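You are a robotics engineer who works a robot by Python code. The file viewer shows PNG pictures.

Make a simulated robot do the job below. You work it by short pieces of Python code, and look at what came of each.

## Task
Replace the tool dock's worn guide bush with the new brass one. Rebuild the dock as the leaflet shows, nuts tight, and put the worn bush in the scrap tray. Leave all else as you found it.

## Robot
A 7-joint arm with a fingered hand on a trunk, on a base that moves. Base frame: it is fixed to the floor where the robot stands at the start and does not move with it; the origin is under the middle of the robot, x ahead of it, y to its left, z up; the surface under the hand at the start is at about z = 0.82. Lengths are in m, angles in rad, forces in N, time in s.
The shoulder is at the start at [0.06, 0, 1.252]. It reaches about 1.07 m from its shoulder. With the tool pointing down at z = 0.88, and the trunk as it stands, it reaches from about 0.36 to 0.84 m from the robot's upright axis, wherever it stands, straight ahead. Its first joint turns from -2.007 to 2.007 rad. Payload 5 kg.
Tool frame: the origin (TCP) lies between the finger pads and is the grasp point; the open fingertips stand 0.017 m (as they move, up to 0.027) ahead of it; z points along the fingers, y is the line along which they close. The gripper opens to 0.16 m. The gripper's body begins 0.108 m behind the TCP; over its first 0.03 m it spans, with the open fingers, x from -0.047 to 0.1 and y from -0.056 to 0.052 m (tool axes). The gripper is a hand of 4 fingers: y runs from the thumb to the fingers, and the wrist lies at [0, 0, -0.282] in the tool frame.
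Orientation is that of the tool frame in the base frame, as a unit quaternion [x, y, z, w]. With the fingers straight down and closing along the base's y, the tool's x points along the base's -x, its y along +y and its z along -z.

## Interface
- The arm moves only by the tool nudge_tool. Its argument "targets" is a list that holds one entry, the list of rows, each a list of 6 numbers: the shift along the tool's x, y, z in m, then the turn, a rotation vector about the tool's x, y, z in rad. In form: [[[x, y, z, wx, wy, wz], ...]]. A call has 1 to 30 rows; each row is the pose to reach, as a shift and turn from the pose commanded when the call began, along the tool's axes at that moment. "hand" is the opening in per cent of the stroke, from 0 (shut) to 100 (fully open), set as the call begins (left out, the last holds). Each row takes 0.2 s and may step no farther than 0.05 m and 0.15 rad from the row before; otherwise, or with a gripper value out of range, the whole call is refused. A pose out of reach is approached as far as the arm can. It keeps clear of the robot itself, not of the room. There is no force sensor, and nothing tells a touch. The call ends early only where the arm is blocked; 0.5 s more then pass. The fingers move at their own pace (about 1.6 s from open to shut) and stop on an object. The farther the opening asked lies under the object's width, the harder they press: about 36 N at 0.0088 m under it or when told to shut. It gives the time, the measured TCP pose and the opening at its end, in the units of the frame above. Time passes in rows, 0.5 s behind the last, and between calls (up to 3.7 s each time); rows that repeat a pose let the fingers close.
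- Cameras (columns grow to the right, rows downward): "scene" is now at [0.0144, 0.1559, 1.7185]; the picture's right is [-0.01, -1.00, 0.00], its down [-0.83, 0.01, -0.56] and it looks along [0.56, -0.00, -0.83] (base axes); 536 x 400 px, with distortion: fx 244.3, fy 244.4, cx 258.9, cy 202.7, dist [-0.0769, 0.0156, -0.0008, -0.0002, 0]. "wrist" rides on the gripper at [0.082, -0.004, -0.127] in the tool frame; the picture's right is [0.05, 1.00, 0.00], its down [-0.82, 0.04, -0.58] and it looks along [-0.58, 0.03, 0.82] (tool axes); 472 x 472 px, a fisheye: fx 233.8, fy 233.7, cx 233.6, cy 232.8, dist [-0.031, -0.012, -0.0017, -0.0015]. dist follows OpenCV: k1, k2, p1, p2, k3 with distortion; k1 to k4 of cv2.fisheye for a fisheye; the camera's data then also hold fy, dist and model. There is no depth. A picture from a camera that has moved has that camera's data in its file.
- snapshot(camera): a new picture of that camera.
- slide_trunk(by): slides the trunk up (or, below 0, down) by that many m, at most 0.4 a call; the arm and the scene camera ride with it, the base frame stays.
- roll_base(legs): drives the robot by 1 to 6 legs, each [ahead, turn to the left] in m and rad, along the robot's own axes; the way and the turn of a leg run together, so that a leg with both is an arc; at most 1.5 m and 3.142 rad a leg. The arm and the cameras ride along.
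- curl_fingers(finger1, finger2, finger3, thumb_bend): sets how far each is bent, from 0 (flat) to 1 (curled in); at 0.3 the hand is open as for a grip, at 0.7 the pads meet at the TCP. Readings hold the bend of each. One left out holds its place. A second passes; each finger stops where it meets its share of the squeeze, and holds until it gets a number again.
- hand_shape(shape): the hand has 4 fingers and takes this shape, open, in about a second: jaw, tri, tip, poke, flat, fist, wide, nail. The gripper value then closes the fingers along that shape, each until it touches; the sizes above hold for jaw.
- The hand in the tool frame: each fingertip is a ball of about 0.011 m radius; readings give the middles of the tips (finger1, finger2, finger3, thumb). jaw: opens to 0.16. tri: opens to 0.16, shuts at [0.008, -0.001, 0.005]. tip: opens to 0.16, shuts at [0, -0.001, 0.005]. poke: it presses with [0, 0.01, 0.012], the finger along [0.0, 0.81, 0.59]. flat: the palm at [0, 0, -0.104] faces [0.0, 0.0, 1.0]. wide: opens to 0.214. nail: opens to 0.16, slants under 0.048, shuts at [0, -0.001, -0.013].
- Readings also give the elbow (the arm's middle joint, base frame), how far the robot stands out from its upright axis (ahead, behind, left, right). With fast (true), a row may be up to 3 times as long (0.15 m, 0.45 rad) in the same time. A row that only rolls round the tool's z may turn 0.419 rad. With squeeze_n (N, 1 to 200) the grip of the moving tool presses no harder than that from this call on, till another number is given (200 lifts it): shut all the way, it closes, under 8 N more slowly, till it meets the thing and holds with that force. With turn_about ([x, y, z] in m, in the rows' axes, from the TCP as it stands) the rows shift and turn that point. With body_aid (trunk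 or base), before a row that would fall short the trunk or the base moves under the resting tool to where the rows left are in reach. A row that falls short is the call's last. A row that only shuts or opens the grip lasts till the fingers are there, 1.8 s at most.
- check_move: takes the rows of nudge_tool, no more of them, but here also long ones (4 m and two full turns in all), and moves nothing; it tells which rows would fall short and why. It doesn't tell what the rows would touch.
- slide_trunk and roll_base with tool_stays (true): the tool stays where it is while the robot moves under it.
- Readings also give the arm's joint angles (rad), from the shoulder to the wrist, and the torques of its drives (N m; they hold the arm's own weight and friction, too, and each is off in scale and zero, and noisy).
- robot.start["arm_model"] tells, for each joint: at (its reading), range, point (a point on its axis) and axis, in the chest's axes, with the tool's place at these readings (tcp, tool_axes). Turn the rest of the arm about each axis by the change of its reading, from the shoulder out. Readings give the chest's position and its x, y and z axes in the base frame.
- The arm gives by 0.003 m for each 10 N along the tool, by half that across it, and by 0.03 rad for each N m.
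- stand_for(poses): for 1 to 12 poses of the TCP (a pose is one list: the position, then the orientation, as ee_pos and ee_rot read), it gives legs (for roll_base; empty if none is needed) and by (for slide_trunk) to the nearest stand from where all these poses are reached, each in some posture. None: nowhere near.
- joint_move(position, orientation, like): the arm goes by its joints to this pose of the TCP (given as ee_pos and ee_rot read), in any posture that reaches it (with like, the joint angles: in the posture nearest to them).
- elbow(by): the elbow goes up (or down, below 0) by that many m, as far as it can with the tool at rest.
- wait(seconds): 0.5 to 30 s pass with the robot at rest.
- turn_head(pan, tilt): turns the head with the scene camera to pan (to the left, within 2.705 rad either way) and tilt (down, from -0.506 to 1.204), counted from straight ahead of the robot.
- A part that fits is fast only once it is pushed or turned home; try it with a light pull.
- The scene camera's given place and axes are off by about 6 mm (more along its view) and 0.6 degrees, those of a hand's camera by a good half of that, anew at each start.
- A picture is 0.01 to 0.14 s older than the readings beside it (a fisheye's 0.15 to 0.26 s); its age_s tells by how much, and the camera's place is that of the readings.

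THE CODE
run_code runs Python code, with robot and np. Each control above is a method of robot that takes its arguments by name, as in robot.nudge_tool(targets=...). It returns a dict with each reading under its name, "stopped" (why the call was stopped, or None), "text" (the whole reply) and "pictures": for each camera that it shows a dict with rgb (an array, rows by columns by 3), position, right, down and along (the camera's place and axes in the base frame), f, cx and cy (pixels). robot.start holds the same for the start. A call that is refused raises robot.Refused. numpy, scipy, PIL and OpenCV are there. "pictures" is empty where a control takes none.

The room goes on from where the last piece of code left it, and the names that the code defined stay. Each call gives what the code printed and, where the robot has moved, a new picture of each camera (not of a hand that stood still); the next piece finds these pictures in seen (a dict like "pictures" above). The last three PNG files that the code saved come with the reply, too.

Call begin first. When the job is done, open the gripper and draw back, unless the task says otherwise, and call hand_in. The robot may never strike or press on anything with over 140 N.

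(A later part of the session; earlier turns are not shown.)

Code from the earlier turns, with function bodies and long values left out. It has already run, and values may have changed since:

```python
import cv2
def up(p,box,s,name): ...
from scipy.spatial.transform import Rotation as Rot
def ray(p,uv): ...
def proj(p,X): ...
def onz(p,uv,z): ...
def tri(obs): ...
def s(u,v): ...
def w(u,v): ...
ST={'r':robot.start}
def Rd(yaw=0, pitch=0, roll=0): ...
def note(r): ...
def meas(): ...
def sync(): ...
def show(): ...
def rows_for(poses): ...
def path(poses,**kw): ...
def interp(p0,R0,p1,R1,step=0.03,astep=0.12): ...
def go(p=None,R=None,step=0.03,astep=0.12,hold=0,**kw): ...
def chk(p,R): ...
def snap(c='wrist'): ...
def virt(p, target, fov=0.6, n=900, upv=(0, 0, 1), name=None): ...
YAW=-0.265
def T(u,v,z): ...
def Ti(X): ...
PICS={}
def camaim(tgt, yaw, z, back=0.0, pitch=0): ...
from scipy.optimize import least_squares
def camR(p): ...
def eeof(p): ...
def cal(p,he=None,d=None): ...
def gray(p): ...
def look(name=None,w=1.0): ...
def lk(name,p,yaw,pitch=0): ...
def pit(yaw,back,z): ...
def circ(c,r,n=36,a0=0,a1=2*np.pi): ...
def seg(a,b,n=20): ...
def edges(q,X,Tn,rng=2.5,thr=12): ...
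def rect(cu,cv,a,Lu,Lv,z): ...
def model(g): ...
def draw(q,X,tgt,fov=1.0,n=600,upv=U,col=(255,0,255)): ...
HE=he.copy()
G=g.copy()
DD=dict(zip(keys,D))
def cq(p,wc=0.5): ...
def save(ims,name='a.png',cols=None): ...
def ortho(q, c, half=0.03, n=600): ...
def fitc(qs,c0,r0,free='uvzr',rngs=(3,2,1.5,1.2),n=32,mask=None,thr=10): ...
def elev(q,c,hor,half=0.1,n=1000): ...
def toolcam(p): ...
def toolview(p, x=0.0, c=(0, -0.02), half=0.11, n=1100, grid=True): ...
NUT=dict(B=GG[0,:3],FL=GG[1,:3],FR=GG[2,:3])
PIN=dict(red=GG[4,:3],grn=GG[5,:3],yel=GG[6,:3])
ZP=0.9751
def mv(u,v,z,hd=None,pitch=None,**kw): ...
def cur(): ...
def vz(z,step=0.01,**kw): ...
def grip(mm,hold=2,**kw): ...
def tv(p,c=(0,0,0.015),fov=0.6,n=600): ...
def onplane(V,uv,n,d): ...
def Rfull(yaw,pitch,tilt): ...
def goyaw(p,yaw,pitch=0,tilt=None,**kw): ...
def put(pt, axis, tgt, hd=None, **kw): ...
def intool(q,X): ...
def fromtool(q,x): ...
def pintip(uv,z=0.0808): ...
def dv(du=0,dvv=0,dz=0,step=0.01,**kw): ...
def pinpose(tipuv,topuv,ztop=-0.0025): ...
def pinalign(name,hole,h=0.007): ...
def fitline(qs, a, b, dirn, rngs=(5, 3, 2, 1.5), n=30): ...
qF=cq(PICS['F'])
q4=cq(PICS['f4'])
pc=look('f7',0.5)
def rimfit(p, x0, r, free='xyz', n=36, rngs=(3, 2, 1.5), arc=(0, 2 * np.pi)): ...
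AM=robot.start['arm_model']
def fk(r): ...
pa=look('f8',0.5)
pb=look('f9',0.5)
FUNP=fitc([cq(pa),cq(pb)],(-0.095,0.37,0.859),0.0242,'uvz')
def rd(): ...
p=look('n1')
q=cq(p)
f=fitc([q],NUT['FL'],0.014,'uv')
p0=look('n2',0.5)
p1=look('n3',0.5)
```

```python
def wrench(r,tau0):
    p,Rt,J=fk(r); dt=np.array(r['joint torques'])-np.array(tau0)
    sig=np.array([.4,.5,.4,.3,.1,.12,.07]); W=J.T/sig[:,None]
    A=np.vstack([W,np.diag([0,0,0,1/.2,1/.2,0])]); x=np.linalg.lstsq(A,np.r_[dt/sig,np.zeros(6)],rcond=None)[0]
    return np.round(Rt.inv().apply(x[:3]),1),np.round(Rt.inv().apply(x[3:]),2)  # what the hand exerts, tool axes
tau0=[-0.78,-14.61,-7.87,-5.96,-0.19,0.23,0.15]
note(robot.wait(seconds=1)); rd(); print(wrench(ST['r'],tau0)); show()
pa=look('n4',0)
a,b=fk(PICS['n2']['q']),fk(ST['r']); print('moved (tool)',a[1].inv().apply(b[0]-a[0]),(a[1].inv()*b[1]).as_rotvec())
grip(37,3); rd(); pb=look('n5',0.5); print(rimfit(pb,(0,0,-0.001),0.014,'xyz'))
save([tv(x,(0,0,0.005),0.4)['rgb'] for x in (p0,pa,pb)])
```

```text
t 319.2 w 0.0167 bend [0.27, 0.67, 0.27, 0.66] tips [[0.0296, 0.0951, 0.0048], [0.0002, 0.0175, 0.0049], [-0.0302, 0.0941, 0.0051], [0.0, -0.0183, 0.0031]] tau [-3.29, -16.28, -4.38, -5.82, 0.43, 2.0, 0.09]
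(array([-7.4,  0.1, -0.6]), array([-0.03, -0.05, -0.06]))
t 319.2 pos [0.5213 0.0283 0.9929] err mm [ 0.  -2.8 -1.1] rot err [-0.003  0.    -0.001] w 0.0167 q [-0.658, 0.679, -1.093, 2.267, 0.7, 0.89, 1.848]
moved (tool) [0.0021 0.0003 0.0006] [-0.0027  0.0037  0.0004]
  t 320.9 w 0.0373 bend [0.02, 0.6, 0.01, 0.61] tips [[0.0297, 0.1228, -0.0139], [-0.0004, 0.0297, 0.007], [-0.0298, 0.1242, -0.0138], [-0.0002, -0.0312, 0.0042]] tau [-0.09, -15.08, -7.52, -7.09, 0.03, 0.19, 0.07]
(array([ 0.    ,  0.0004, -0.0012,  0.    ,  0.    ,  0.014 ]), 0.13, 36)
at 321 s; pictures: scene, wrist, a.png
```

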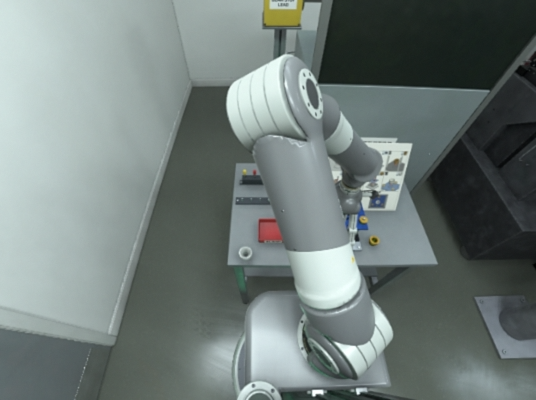

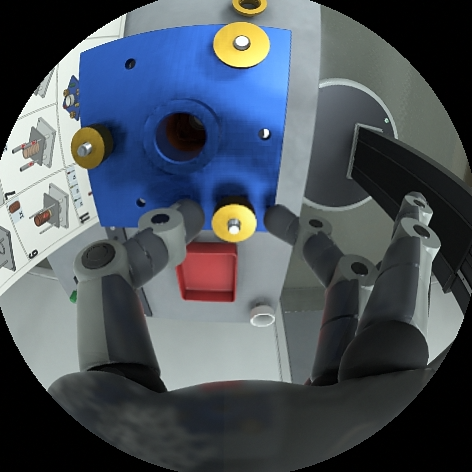

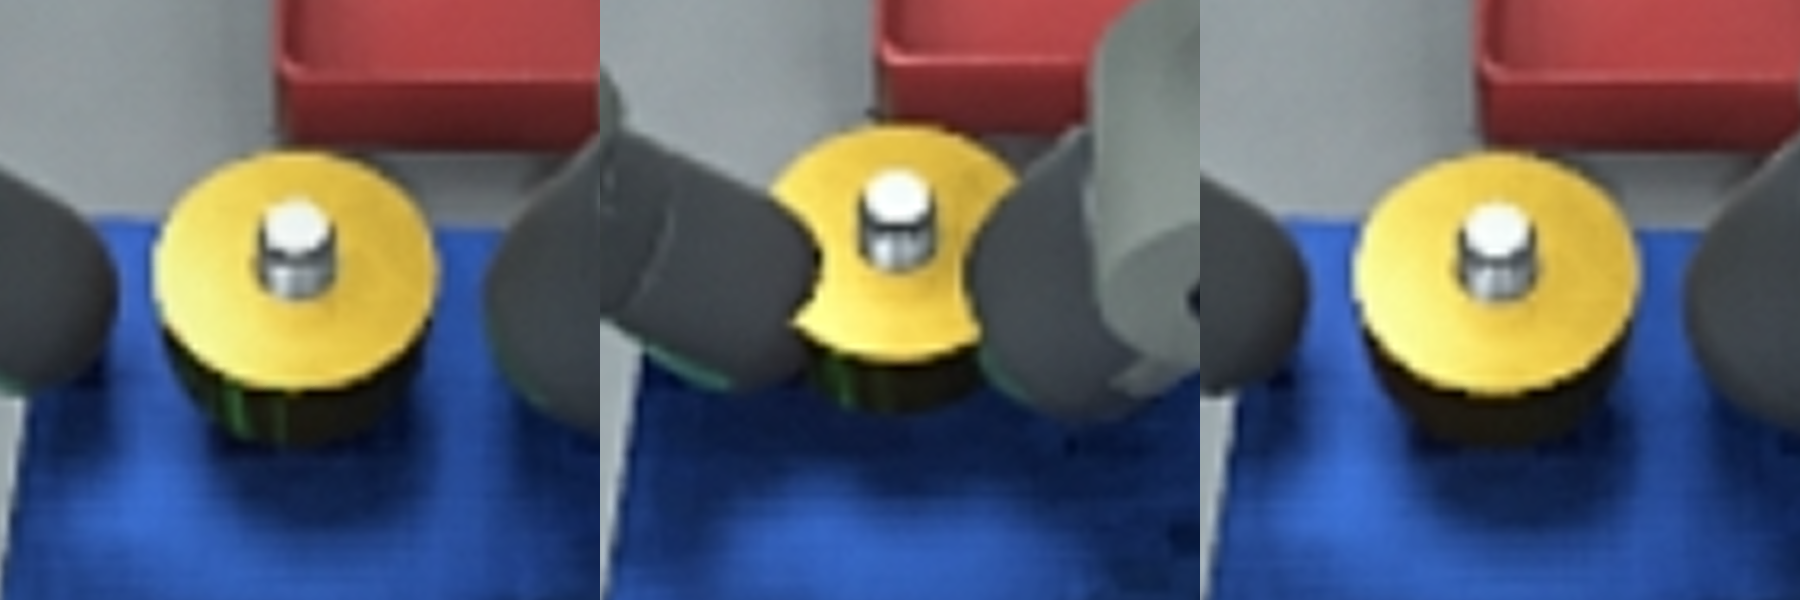

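```python
def dtool(x,y,z=0):
    d=ST['R'].apply([x,y,0]); return goyaw(ST['p']+np.r_[d[:2],-z],ST['yaw'],ST['pitch'])
dtool(-0.0005,0.0004); note(robot.wait(seconds=0.5)); tau0=ST['r']['joint torques']
grip(22,3,squeeze_n=15); rd(); note(robot.wait(seconds=1.5)); rd(); print(wrench(ST['r'],tau0)); pa=look('n6',0)
note(robot.curl_fingers(finger1=0,finger3=0)); rd(); note(robot.wait(seconds=1.5)); rd(); print(wrench(ST['r'],tau0)); pb=look('n7',0)
save([tv(x,(0,0,0.005),0.4)['rgb'] for x in (pa,pb)])
```

```text
t 324.2 w 0.0262 bend [0.18, 0.65, 0.2, 0.64] tips [[0.0302, 0.1042, -0.0001], [-0.001, 0.022, 0.0058], [-0.0299, 0.1033, 0.0014], [0.0004, -0.0237, 0.0027]] tau [-0.47, -15.2, -8.31, -6.44, -0.18, -0.05, 0.07]
  t 325.8 w 0.0262 bend [0.26, 0.65, 0.27, 0.64] tips [[0.0304, 0.0956, 0.0038], [-0.001, 0.022, 0.0058], [-0.0297, 0.0947, 0.0045], [0.0004, -0.0237, 0.0027]] tau [0.26, -15.39, -8.3, -6.26, -0.13, -0.03, 0.04]
(array([ 1.6, -0.2, -0.9]), array([-0.09, -0.07,  0.06]))
  t 326.7 w 0.1281 bend [0.1, 0.65, 0.1, 0.64] tips [[0.0289, 0.1156, -0.0082], [-0.001, 0.022, 0.0058], [-0.0303, 0.1149, -0.0064], [0.0004, -0.0237, 0.0027]] tau [0.16, -15.41, -7.84, -5.9, -0.11, -0.04, 0.0]
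  t 328.2 w 0.131 bend [0.07, 0.65, 0.08, 0.64] tips [[0.0295, 0.1186, -0.0099], [-0.001, 0.022, 0.0058], [-0.0304, 0.1179, -0.0097], [0.0004, -0.0237, 0.0027]] tau [-0.56, -15.34, -8.52, -6.51, -0.06, 0.03, 0.08]
(array([ 0.9, -0.4, -1.8]), array([-0.11,  0.04,  0.09]))
at 328 s; pictures: scene, wrist, a.png
```

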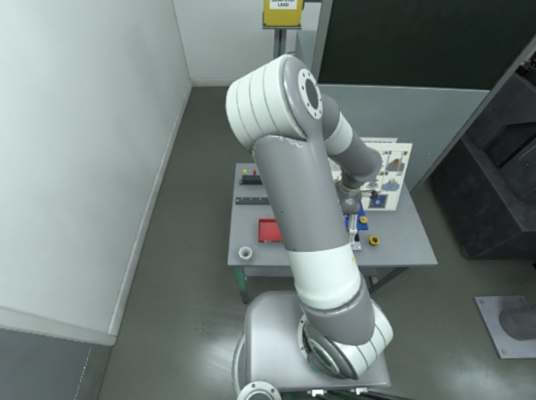

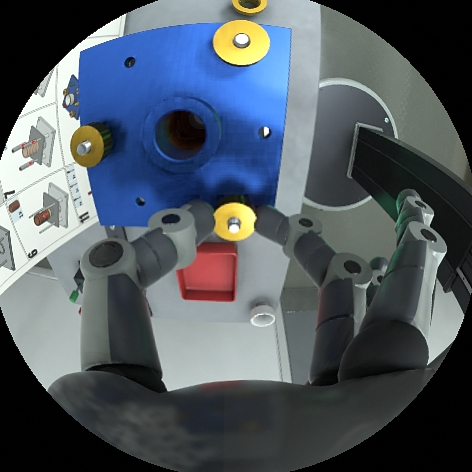

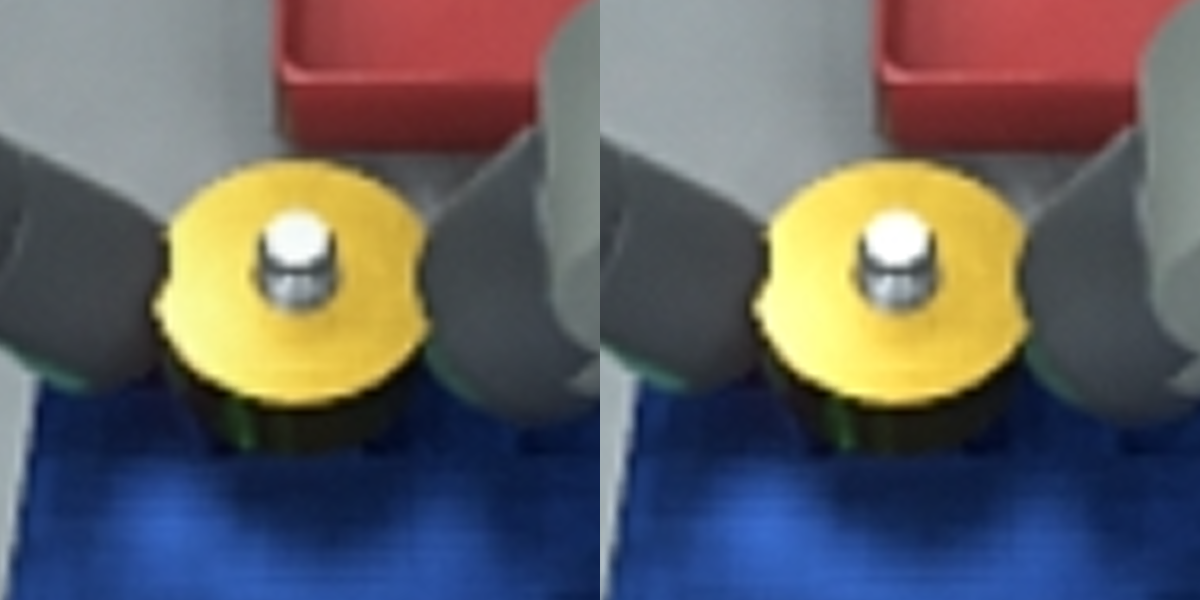

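```python
import time
grip(37,2); TILT=np.array([-0.07,0,0])
c=cur(); mv(c[0],c[1],0.9925,tilt=TILT); p0=look('n8',0.5); tau0=ST['r']['joint torques']
def nutin(p,z=None,r=0.0141,free='xy'):
    # nut top centre relative to the TCP, in level hand axes (x,y as the tool's, z down)
    Rt=Rot.from_rotvec(ST['tilt']); z0=cur()[2]-0.9931 if z is None else z
    c=Rt.inv().apply([0,0,z0]); f=rimfit(p,(*c,-ST['tilt'][0],-ST['tilt'][1]),r,free); return Rt.apply(f[0][:3]),f[1],f[2]
print(nutin(p0),nutin(p0,free='xyz'))
grip(0,2,squeeze_n=15); rd()
note(robot.curl_fingers(finger1=0,finger3=0)); rd(); print(wrench(ST['r'],tau0)); pa=look('n9',0.5)
ps=[p0,pa]
for i in range(4):
    c=cur(); mv(*c,ST['yaw']-YAW+0.2); print(ST['r']['joint torques'],wrench(ST['r'],tau0),ST['r']['bend'],(meas()[1]*ST['R'].inv()).as_rotvec()); ps.append(look(None,0))
save([ortho(cq(x),T(*NUT['FL']),0.02,400) for x in ps],cols=3)
save([tv(x,(0,0,0.005),0.4,500)['rgb'] for x in ps],'b.png',cols=3)
```

```text
(array([ 0.0004,  0.0006, -0.0006]), 0.34, 36) (array([-0.0009,  0.0008,  0.0015]), 0.12, 36)
  t 333.2 w 0.022 bend [0.01, 0.62, 0.04, 0.65] tips [[0.0306, 0.1253, -0.0149], [0.0007, 0.0271, 0.0064], [-0.0301, 0.1199, -0.0107], [-0.0001, -0.0245, 0.0056]] tau [-0.94, -13.01, -4.99, -0.31, -1.01, 0.98, 0.05]
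  t 334.5 w 0.1357 bend [0.03, 0.61, 0.08, 0.66] tips [[0.0306, 0.1234, -0.0139], [0.0007, 0.0271, 0.0064], [-0.0308, 0.1147, -0.0068], [0.0001, -0.0228, 0.0045]] tau [0.28, -11.77, -5.92, -0.15, -1.3, 1.16, -0.02]
(array([-0.5,  5.7,  0.8]), array([ 0.15, -0.27,  0.01]))
[-2.01, -12.9, -2.88, 0.81, -1.06, 2.37, -0.03] (array([-7.5,  5.9,  0.7]), array([ 0.09, -0.05, -0.06])) [0.01, 0.63, 0.0, 0.66] [-0.0058 -0.0145 -0.002 ]
[-0.1, -12.09, -3.53, -1.26, -0.77, 1.64, -0.05] (array([-3.8,  1.8,  2.8]), array([ 0.03, -0.29, -0.06])) [0.01, 0.63, 0.0, 0.67] [-0.0076 -0.0081 -0.0009]
[-0.79, -13.14, -3.94, -1.69, -1.01, 1.52, -0.01] (array([-4.8,  1.5, -1.3]), array([-0.09, -0.08, -0.08])) [0.01, 0.63, 0.0, 0.67] [-0.0028 -0.0075 -0.0034]
[0.3, -12.97, -6.37, -1.69, -0.99, 0.3, -0.04] (array([-1.1,  2.7,  1.1]), array([ 0.2 ,  0.1 , -0.06])) [0.01, 0.63, 0.0, 0.67] [ 0.0033 -0.0064 -0.0026]
at 339 s; pictures: scene, wrist, a.png, b.png
```

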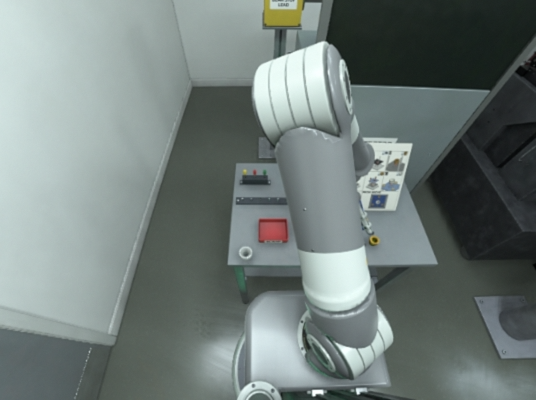

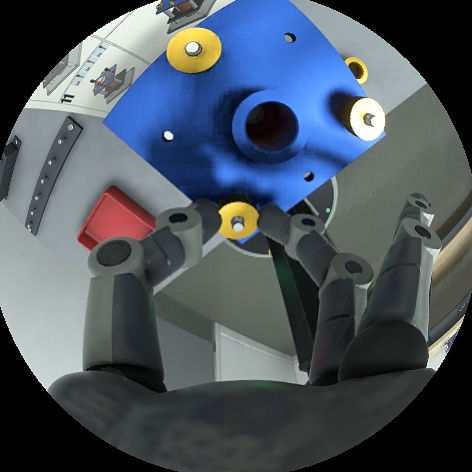

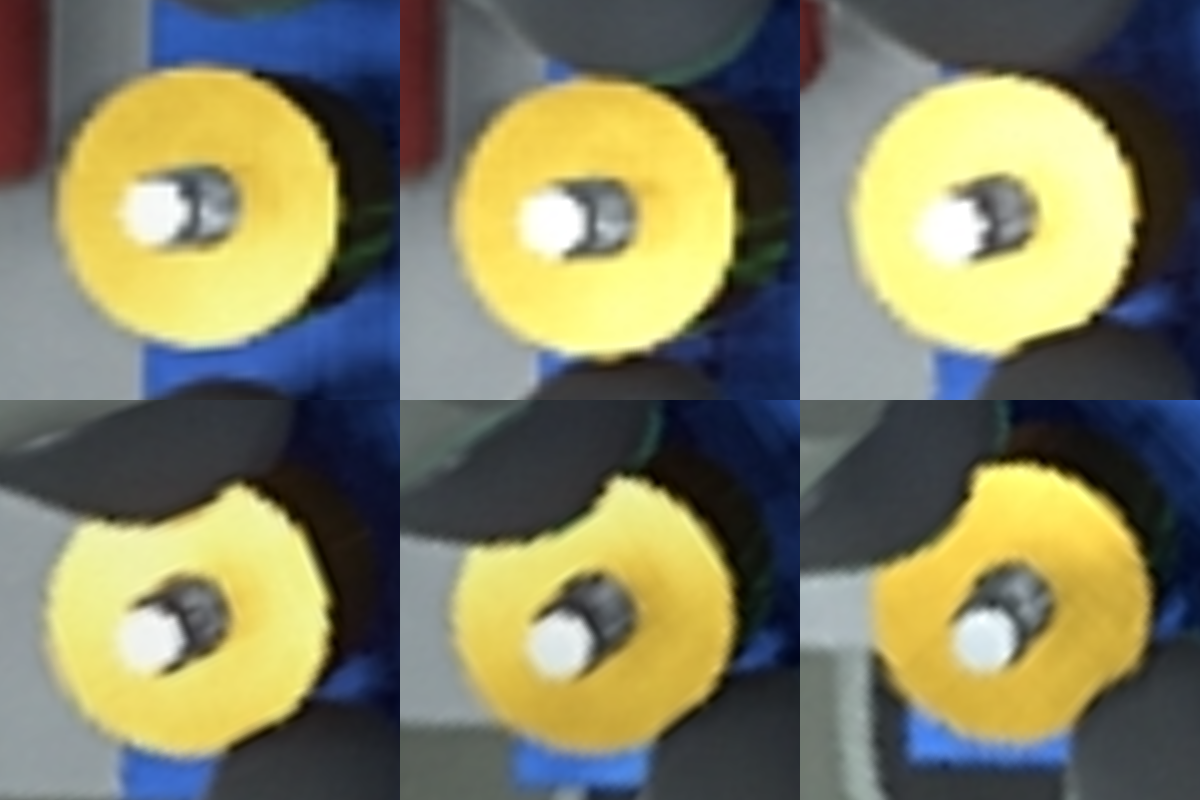

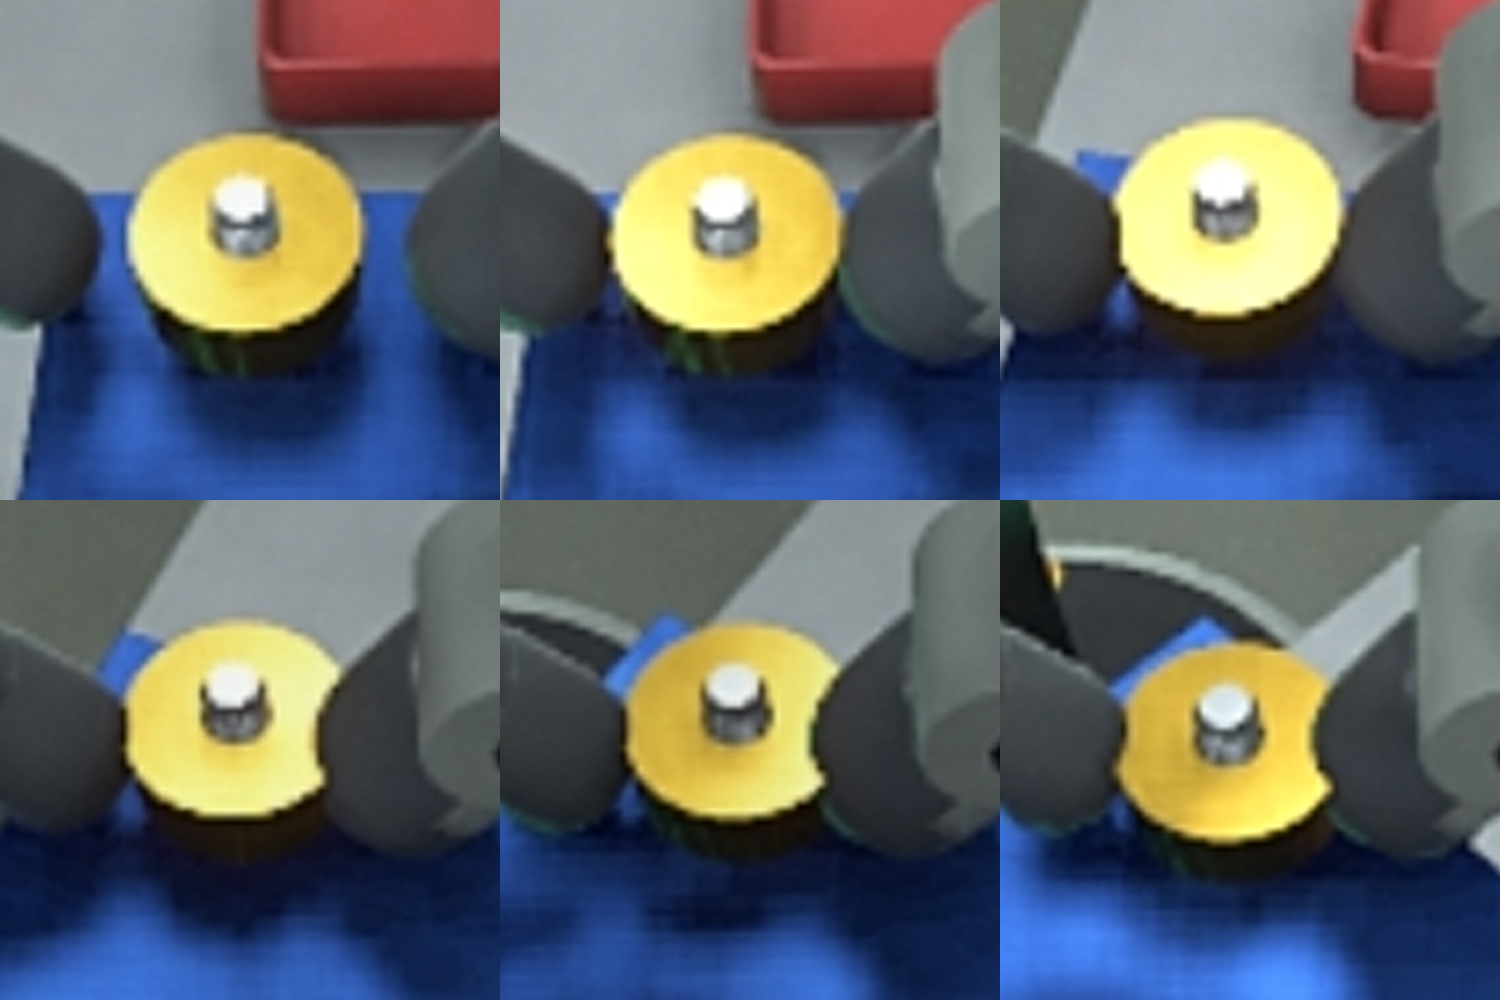

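```python
ps=[]
for i in range(6):
    c=cur(); mv(*c,ST['yaw']-YAW+0.6); r=ST['r']; print(round(ST['yaw']-YAW,2),r['joint torques'],r['bend'],r['fingertips'][1],r['fingertips'][3],np.round((meas()[0]-ST['p'])*1000,1),r['joint angles'][6]); ps.append(look(None,0.5))
grip(37,2); pb=look('n10',0.5); rd(); print(nutin(pb),nutin(pb,free='xyz'))
save([tv(x,(0,0,0.005),0.4,450)['rgb'] for x in ps+[pb,PICS['n8']]],'b.png',cols=4)
```

```text
-3.35 [1.67, -12.5, -6.37, -6.46, -0.98, -0.87, 0.01] [0.01, 0.63, 0.0, 0.67] [0.0005, 0.0236, 0.0074] [0.0006, -0.0204, 0.005] [0.4 1.5 1.6] 0.902
-2.75 [1.07, -12.53, -5.81, -7.41, -0.43, -1.08, 0.03] [0.0, 0.63, 0.0, 0.67] [-0.0003, 0.0248, 0.0069] [0.0006, -0.0204, 0.005] [0.7 2.4 0.9] 0.438
-2.15 [8.98, -11.61, -13.39, -3.56, -3.75, -2.25, -0.65] [0.0, 0.63, 0.0, 0.67] [-0.0002, 0.0238, 0.0069] [0.0003, -0.0205, 0.005] [7.5 8.9 1.6] -0.082
STOPPED stopped in row 5: the arm was blocked; the commanded pose is now the measured one
time: 348.5
ee_pos: [0.5248, 0.0557, 0.9905]
ee_rot: [0.802, 0.596, 0.032, 0.015]
width: 0.1351
shape: fingers
bend: [0.0, 0.63, 0.0, 0.68]
fingertips: [[0.0306, 0.1294, -0.0191], [-0.0004, 0.023, 0.0068], [-0.03, 0.1273, -0.0185], [-0.0004, -0.0173, 0.0037]]
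joint angles: [0.099, 0.34, -0.178, 2.337, 0.136, 0.497, -0.604]
joint torques: [4.09, -15.96, -6.89, -9.15, -1.33, -1.94, -0.36]
elbow: [0.3314, 0.1746, 1.6049]
joints allow a turn about the tool's z of: [5.236, -3.316]
trunk travel left (down, up): [-0.861, 0.129]
robot x, y, heading: [0.1197, 0.2572, -0.267]
stands out: [0.585, 0.302, 
Traceback (most recent call last):
  File "code41", line 4, in <module>
    c=cur(); mv(*c,ST['yaw']-YAW+0.6); r=ST['r']; print(round(ST['yaw']-YAW,2),r['joint torques'],r['bend'],r['fingertips'][1],r['fingertips'][3],np.round((meas()[0]-ST['p'])*1000,1),r['joint angles'][6]); ps.append(look(None,0.5))
             ~~^^^^^^^^^^^^^^^^^^^^^^
  File "code20", line 9, in mv
    return goyaw(T(u,v,z),ST['yaw'] if hd is None else YAW+hd,ST['pitch'] if pitch is None else pitch,**kw)
  File "code24", line 14, in goyaw
    if r.get('stopped'): raise RuntimeError('stopped '+str(r['stopped']))
                         ^^^^^^^^^^^^^^^^^^^^^^^^^^^^^^^^^^^^^^^^^^^^^^^^
RuntimeError: stopped stopped in row 5: the arm was blocked; the commanded pose is now the measured one
at 348 s; pictures: scene, wrist
```

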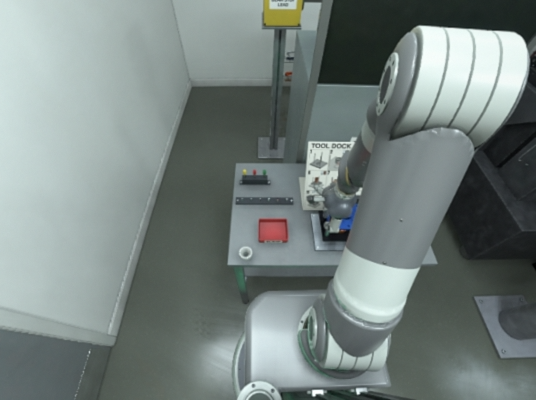

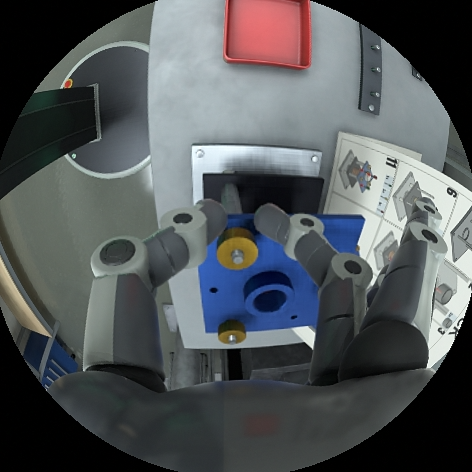

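```python
def resync(pitch=0):
    # split the measured pose into yaw and tilt, near the last yaw
    sync(); h=-ST['R'].apply([1,0,0]); y=np.arctan2(h[1],h[0]); y+=2*np.pi*np.round((ST['yaw']-y)/(2*np.pi))
    ST['yaw']=y; ST['pitch']=pitch; ST['tilt']=(Rd(y,pitch).inv()*ST['R']).as_rotvec()
resync(); print(cur(),ST['yaw']-YAW,ST['tilt'])
grip(42,2); rd(); vz(1.03,0.008); rd()
es=[]
for i,hd in enumerate([-1.57,-0.8,0,-2.4]):
    mv(*NUT['FL'][:2],1.03+0.004*i,hd,tilt=[0,0,0]); p=look('m%d'%i,0.5); e,R=eeof(p)
    es+=[np.r_[e-ST['p'],(R*ST['R'].inv()).as_rotvec()],np.r_[p['ee'][0]-ST['p'],(p['ee'][1]*ST['R'].inv()).as_rotvec()]]
print(np.mean(es,0)*1000,np.std(es,0)*1000)
qs=[cq(PICS['m%d'%i],0) for i in range(4)]
print(fitc(qs,NUT['FL'],0.0141),fitc(qs,NUT['FR'],0.0141),fitc(qs,NUT['B'],0.0141))
save([tv(x,(0,0,0.005),0.6,450)['rgb'] for x in ps],'b.png')
save([virt(q,T(*NUT['FL']),0.35,450)['rgb'] for q in qs])
```

```text
[-0.0371  0.0787  0.9905] -1.597354549638824 [-0.0623  0.0335  0.001 ]
  t 349.6 w 0.0414 bend [0.01, 0.6, 0.01, 0.59] tips [[0.0302, 0.1248, -0.0155], [0.0001, 0.0309, 0.0073], [-0.0301, 0.1252, -0.0154], [-0.0001, -0.0339, 0.0045]] tau [3.45, -17.23, -5.95, -7.9, -0.64, -1.12, 0.41]
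  t 351.1 w 0.0413 bend [0.01, 0.6, 0.01, 0.59] tips [[0.0302, 0.1248, -0.0155], [0.0001, 0.0309, 0.0073], [-0.0301, 0.1252, -0.0154], [-0.0001, -0.0339, 0.0045]] tau [-0.08, -15.31, -2.36, -8.84, 0.08, 0.16, 0.05]
[ 0.0961 -4.8834  1.0454 -9.8008  1.3622 18.0154] [0.5597 0.4717 0.5192 0.6289 2.0048 1.6845]
(array([-0.0337,  0.0546,  0.9933,  0.0141]), 0.2, 125) (array([-0.0356, -0.0534,  0.9928,  0.014 ]), 0.15, 93) (array([ 0.0584, -0.0013,  0.9931,  0.014 ]), 0.17, 91)
at 361 s; pictures: scene, wrist, b.png, a.png
```

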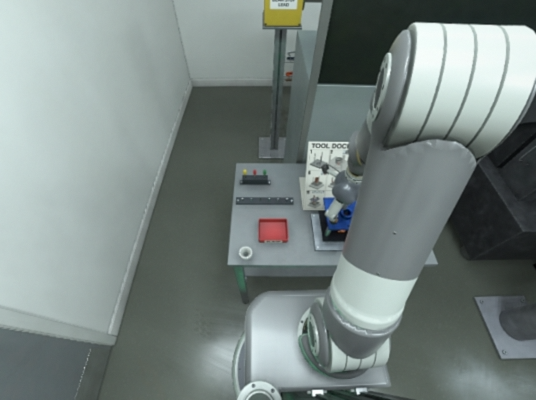

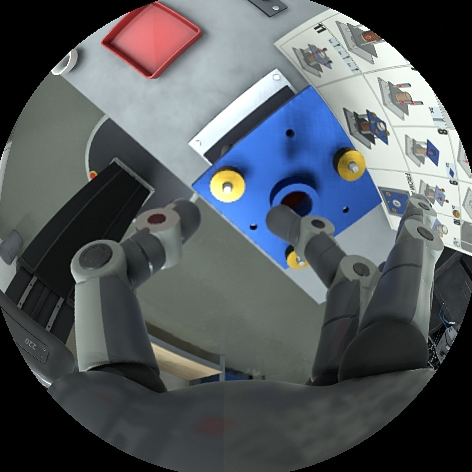

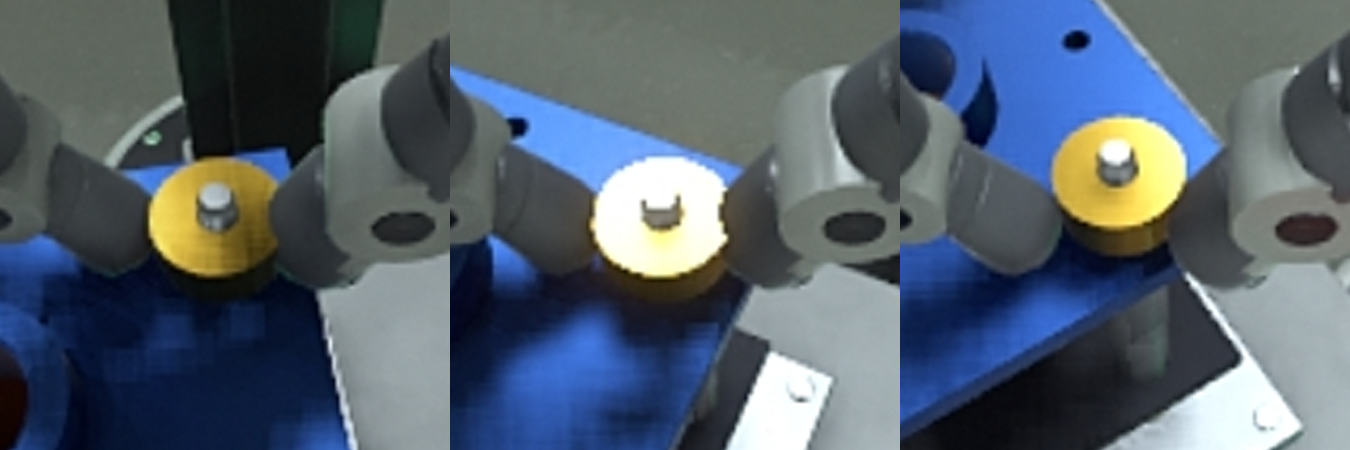

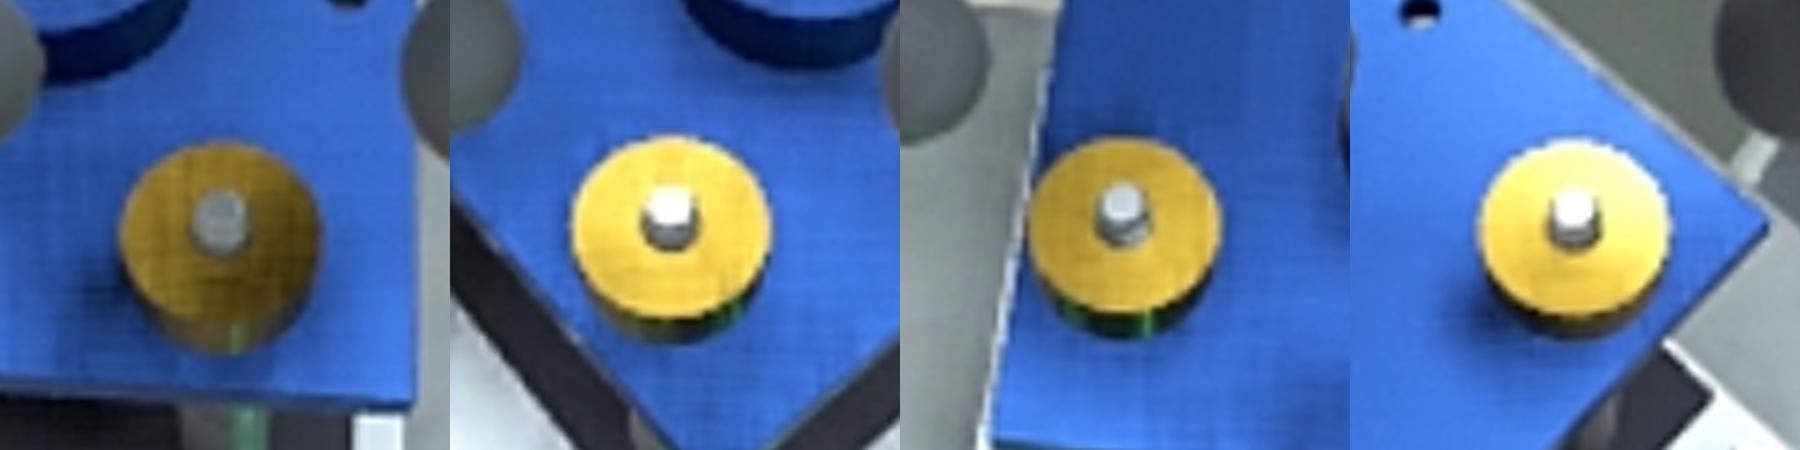

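```python
def applyoff(e):
    p=ST['p']+e[:3]; R=Rot.from_rotvec(e[3:])*ST['R']; ST['p']=p; ST['R']=R
    h=-R.apply([1,0,0]); y=np.arctan2(h[1],h[0]); y+=2*np.pi*np.round((ST['yaw']-y)/(2*np.pi))
    ST['yaw']=y; ST['tilt']=(Rd(y,ST['pitch']).inv()*R).as_rotvec()
applyoff(np.mean(es,0)); mv(*NUT['FL'][:2],1.03,-1.57,tilt=[0,0,0]); look('m4',0.5); show()
def hp(q,c,half=0.016,n=320):
    im=ortho(q,c,half,n).astype(np.float32); g=np.log(im[...,:2].sum(-1)+20)
    d=cv2.GaussianBlur(g,(0,0),1.5)-cv2.GaussianBlur(g,(0,0),9)
    return np.clip(128+d*2500,0,255).astype(np.uint8)
L=[]
for k in ['C5','D5','D9','D3','n0','f0','m0','m1','m2','m4']:
    q=cal(PICS[k],HE,DD.get(k)); f=fitc([q],NUT['FL'],0.0141,'uv'); c=T(*f[0][:3])
    L.append(np.vstack([ortho(q,c,0.016,320),np.repeat(hp(q,c)[...,None],3,-1)]))
save(L,cols=5)
```

```text
t 363.7 pos [0.5207 0.0319 1.0297] err mm [-0.6  0.8 -0.3] rot err [-0.003 -0.002  0.   ] w 0.0413 q [0.099, 0.284, -0.195, 2.26, -0.087, 0.696, -0.545]
at 364 s; pictures: scene, wrist, a.png
```

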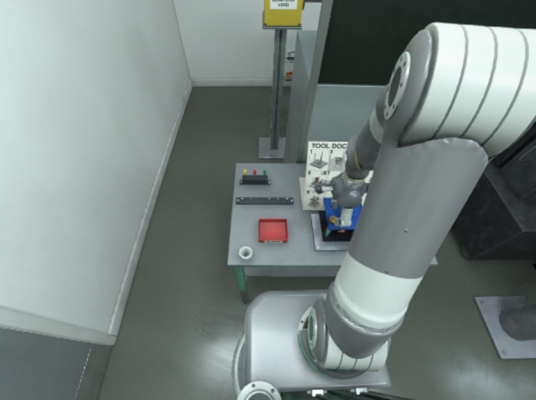

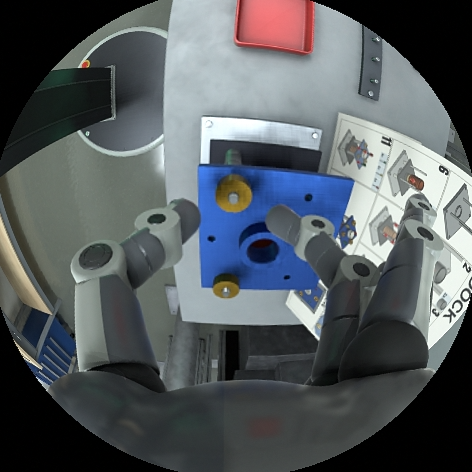

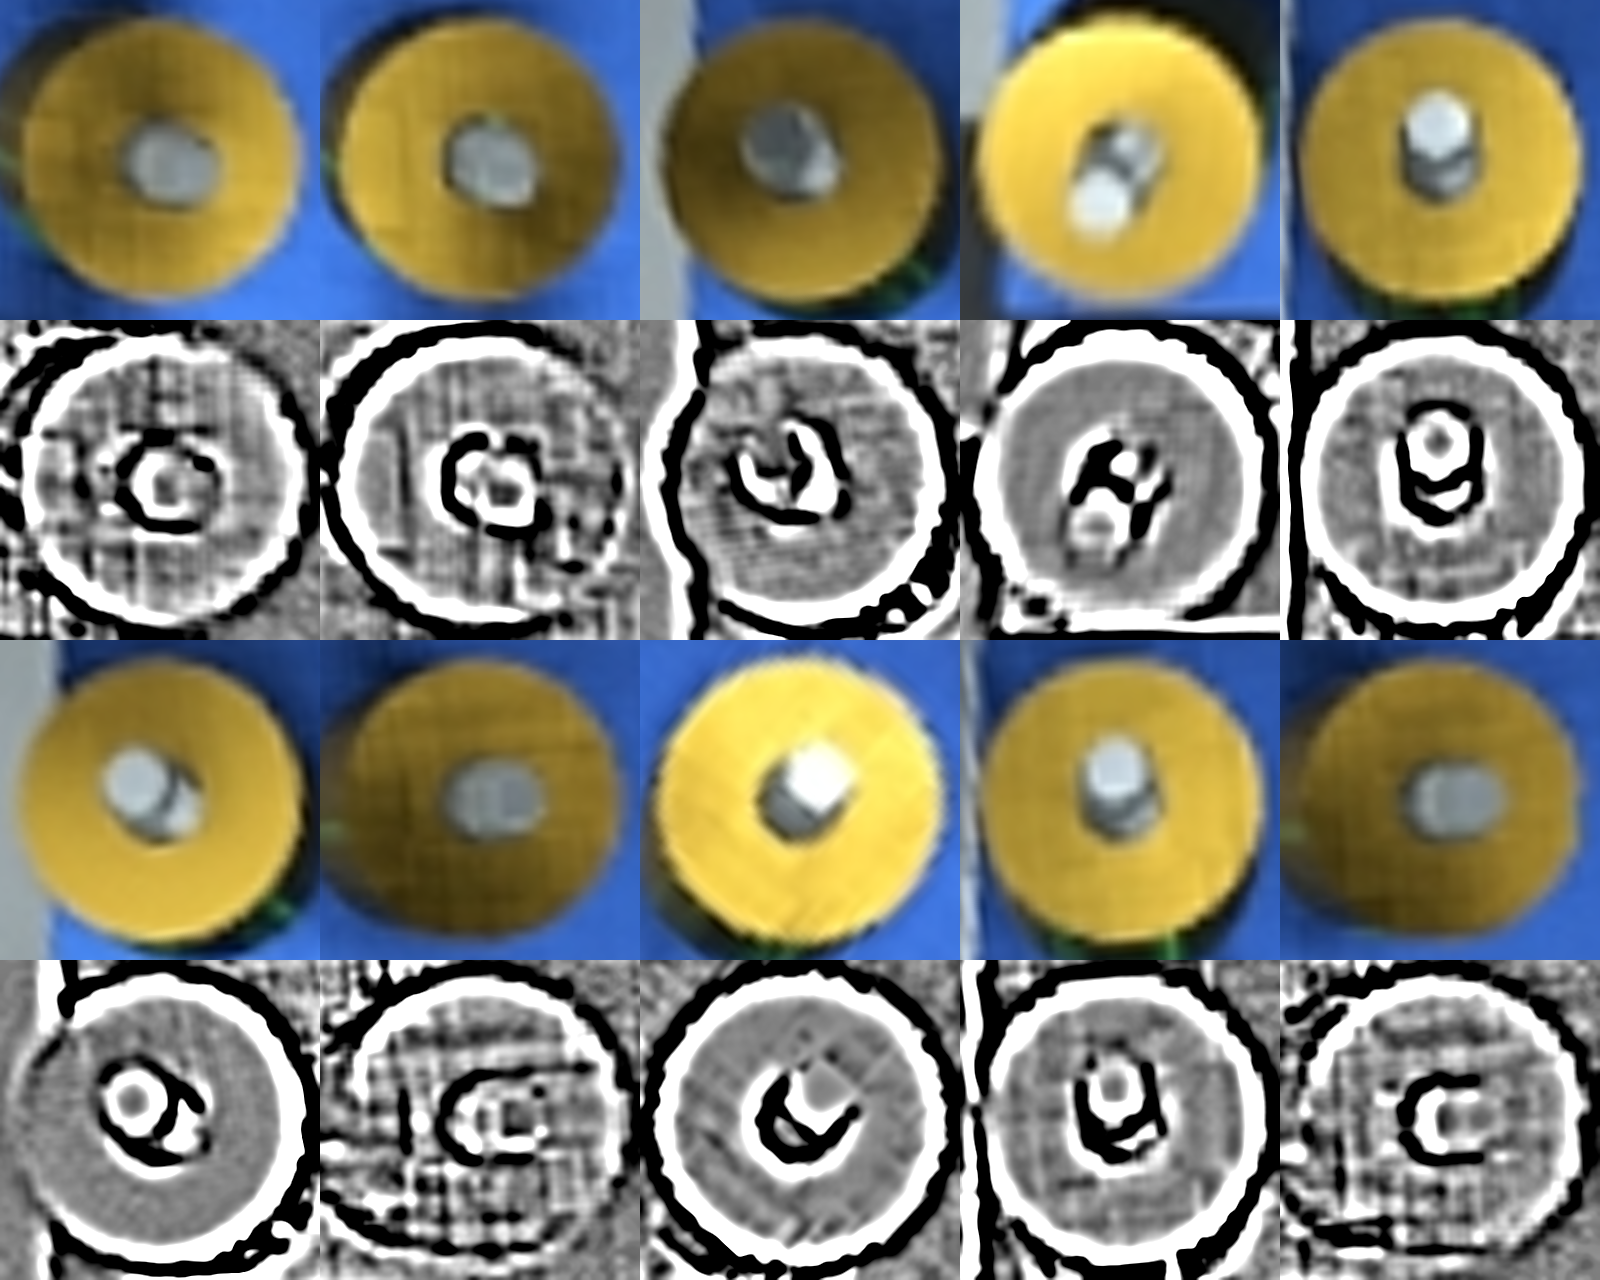

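```python
qs=[cal(PICS[k],HE,DD[k]) for k in ['D0','D2','D3','D4','D5','D7','D8','D9','D11']]
ROD={}
for n in NUT:
    f=fitc(qs,np.r_[NUT[n][:2],1.0],0.0028,rngs=(2,1.5,1.2),n=12); print(n,f); ROD[n]=f[0]
def nutz(p,n,z0=0.9931,zr=1.0003):
    q=cq(p,0); f=fitc([q],np.r_[NUT[n][:2],z0],0.0141,'uv'); 
    Vq=virt(q,T(*f[0][:2],zr),0.06,120); g=Vq['rgb'].astype(float)
    fr=fitc([q],np.r_[f[0][:2],zr],0.0028,'uv',rngs=(2,1.5,1.2),n=12)
    c=Ti(q['position']); h=f[0][:2]-c[:2]; k=np.linalg.norm(h)/(c[2]-z0); h/=np.linalg.norm(h)
    dz=(f[0][:2]-fr[0][:2])@h/k
    return z0+dz,f[0][:2]-NUT[n][:2],f[1:]
for k in ['n0','n1','n2','n5','n8','m0','m1','m2','m3','m4']: print(k,nutz(PICS[k],'FL'))
def plateref(p,rngs=(3,2,1.5)):
    # pose of the picture refined on the blue plate (edges, pin holes)
    K=rect(*G[:6]); L=[seg(K[i],K[(i+1)%4],24) for i in range(4)]+[circ(T(*h,ZP),0.0036,12) for h in PH.values()]
    X=np.vstack([l[0] for l in L]); Tn=np.vstack([l[1] for l in L]); q0=cq(p,0.3); e0,R0=eeof(p)
    d0=np.r_[q0['tcp']-e0,(q0['Rt']*R0.inv()).as_rotvec()]; d=d0.copy()
    for rng in rngs:
        e,nn,ok=edges(cal(p,HE,d),X,Tn,rng)
        def res(d):
            r=((proj(cal(p,HE,d),X[ok])-e[ok])*nn[ok]).sum(1)/0.3
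            return np.r_[np.sign(r)*np.sqrt(np.log1p(r*r))*0.7,(d-d0)/np.array([.0007]*3+[.0015]*3)]
        d=least_squares(res,d,x_scale=0.001).x
    return cal(p,HE,d)
PH={}
for n,ks in dict(yel=['f0','f3','f4','n0','n1','m4'],red=['f3','n0','n1','m4','m3'],grn=['n1','m4','m3','g4']).items():
    PH[n]=fitc([cq(PICS[k],0.3*(k[0]!='m')) for k in ks],np.r_[PIN[n][:2],ZP],0.0036,'uv')[0][:2]
print(PH)
for k in ['n0','n1','n2','n5','n8','m0','m1','m2','m3','m4']:
    q=plateref(PICS[k]); print(k,fitc([q],NUT['FL'],0.0141,'z')[0][2],fitc([q],NUT['FR'],0.0141,'z')[0][2])
```

```text
B (array([ 0.0579, -0.0016,  1.0003,  0.0028]), 0.17, 96)
FL (array([-0.0339,  0.0541,  1.0001,  0.0029]), 0.23, 96)
FR (array([-0.0359, -0.0538,  1.0001,  0.0028]), 0.2, 98)
n0 (np.float64(0.993618700852239), array([-0.0004,  0.0004]), (0.06, 32))
n1 (np.float64(0.9939912644630412), array([-0.0007,  0.0006]), (0.13, 32))
n2 (np.float64(0.993545510211449), array([-0.0003,  0.0002]), (0.14, 32))
n5 (np.float64(0.9938963528423153), array([-0.0003,  0.0002]), (0.16, 32))
n8 (np.float64(0.9933528877229684), array([-0.0003,  0.0002]), (0.1, 32))
m0 (np.float64(0.9931708529022499), array([0.0005, 0.001 ]), (0.13, 28))
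m1 (np.float64(0.99413576423932), array([0.0005, 0.0004]), (0.16, 32))
m2 (np.float64(0.9938977390582421), array([0.0005, 0.0004]), (0.08, 32))
m3 (np.float64(0.9943164946914441), array([ 0.0001, -0.0001]), (0.1, 32))
m4 (np.float64(0.9936141384957778), array([-0.0002,  0.0008]), (0.14, 28))
{'yel': array([-0.0524,  0.0011]), 'red': array([0.0322, 0.0494]), 'grn': array([ 0.0304, -0.0503])}
n0 0.9932101850515943 0.9928019501026745
n1 0.9934615152507075 0.992428405756401
n2 0.9941163958290116 0.9922147621677642
n5 0.9943552499970691 0.9910971458480832
n8 0.9942706723890125 0.9919179198708419
m0 0.9917249561675033 0.9923606649915347
m1 0.9935496416069121 0.9917160102012694
m2 0.9937057744919381 0.9920711701876493
m3 0.9933724088242294 0.9930050354939802
m4 0.9921310871588873 0.9926112447595873
at 364 s; pictures: none, as the robot has not moved
```

```python
NC={n:NUT[n][:2].copy() for n in NUT}
def perr(): return np.round(ST['R'].inv().apply(meas()[0]-ST['p'])*1000,1)
def pinch(f=15):
    grip(0,2,squeeze_n=f); w=ST['r']['width']
    note(robot.curl_fingers(finger1=0,finger3=0))
    for i in range(4):
        b=ST['r']['bend']
        if max(b[0],b[2])<0.045: break
        note(robot.wait(seconds=1))
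    return w
def turn(n,hd1,dz=0,chunk=0.9,astep=0.3,verbose=True,pics=None):
    hd0=ST['yaw']-YAW; z0=cur()[2]; m=int(np.ceil(abs(hd1-hd0)/chunk))
    for i in range(1,m+1):
        mv(*NC[n],z0+dz*i/m,hd0+(hd1-hd0)*i/m,astep=astep); r=ST['r']; e=perr()
        if verbose: print('   hd %.2f'%(ST['yaw']-YAW),'err',e,'tau',r['joint torques'][4:],'yf %.4f yt %.4f'%(r['fingertips'][1][1],r['fingertips'][3][1]),'b',r['bend'][0],r['bend'][2],'j7',r['joint angles'][6])
        if pics is not None: pics.append(look(None,0))
        if np.hypot(e[0],e[1])>4.5: raise RuntimeError('pushed')
grip(37); mv(*NC['FL'],1.02,-4.9,astep=0.3); vz(0.9945,0.007); p0=look('s0',0.5); print(nutin(p0),nutz(p0,'FL'))
print(pinch(15)); rd(); ps=[look(None,0)]
turn('FL',-0.25,0.0004,pics=ps)
grip(37,1); p1=look('s1',0.5); print(nutin(p1),nutz(p1,'FL'))
save([tv(x,(0,0,0.005),0.4,450)['rgb'] for x in ps+[p1]],'b.png',cols=4)
```

```text
(array([-0.0002, -0.    ,  0.0014]), 0.08, 36) (np.float64(0.9939921543548583), array([-0.0001,  0.001 ]), (0.12, 32))
0.0239
  t 373.3 w 0.1341 bend [0.03, 0.65, 0.03, 0.64] tips [[0.0308, 0.1225, -0.0124], [0.0003, 0.0209, 0.0051], [-0.0302, 0.1222, -0.0126], [0.0003, -0.0231, 0.0025]] tau [-0.74, -16.36, -5.65, -7.15, -0.2, 0.21, -0.02]
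   hd -4.12 err [-0.5  0.  -1.1] tau [-0.13, 0.08, -0.05] yf 0.0209 yt -0.0231 b 0.03 0.03 j7 1.599
   hd -3.35 err [-0.5 -0.4 -0.2] tau [-0.1, -0.11, 0.01] yf 0.0209 yt -0.0231 b 0.03 0.03 j7 0.988
   hd -2.58 err [-0.  -0.9 -0.2] tau [-0.19, -0.07, 0.08] yf 0.0209 yt -0.0231 b 0.03 0.03 j7 0.358
   hd -1.80 err [ 0.3 -0.8 -0.3] tau [-0.38, -0.47, 0.11] yf 0.0209 yt -0.0231 b 0.03 0.03 j7 -0.291
   hd -1.03 err [ 0.9 -0.5 -0.4] tau [-0.24, -0.09, 0.05] yf 0.0209 yt -0.0231 b 0.03 0.03 j7 -0.949
   hd -0.25 err [ 1.   0.1 -0.6] tau [0.07, 0.02, -0.06] yf 0.0209 yt -0.0231 b 0.03 0.03 j7 -1.602
(array([-0.001 ,  0.0002,  0.0018]), 0.16, 36) (np.float64(0.994972504447796), array([0.0011, 0.0006]), (0.25, 32))
at 381 s; pictures: scene, wrist, b.png
```

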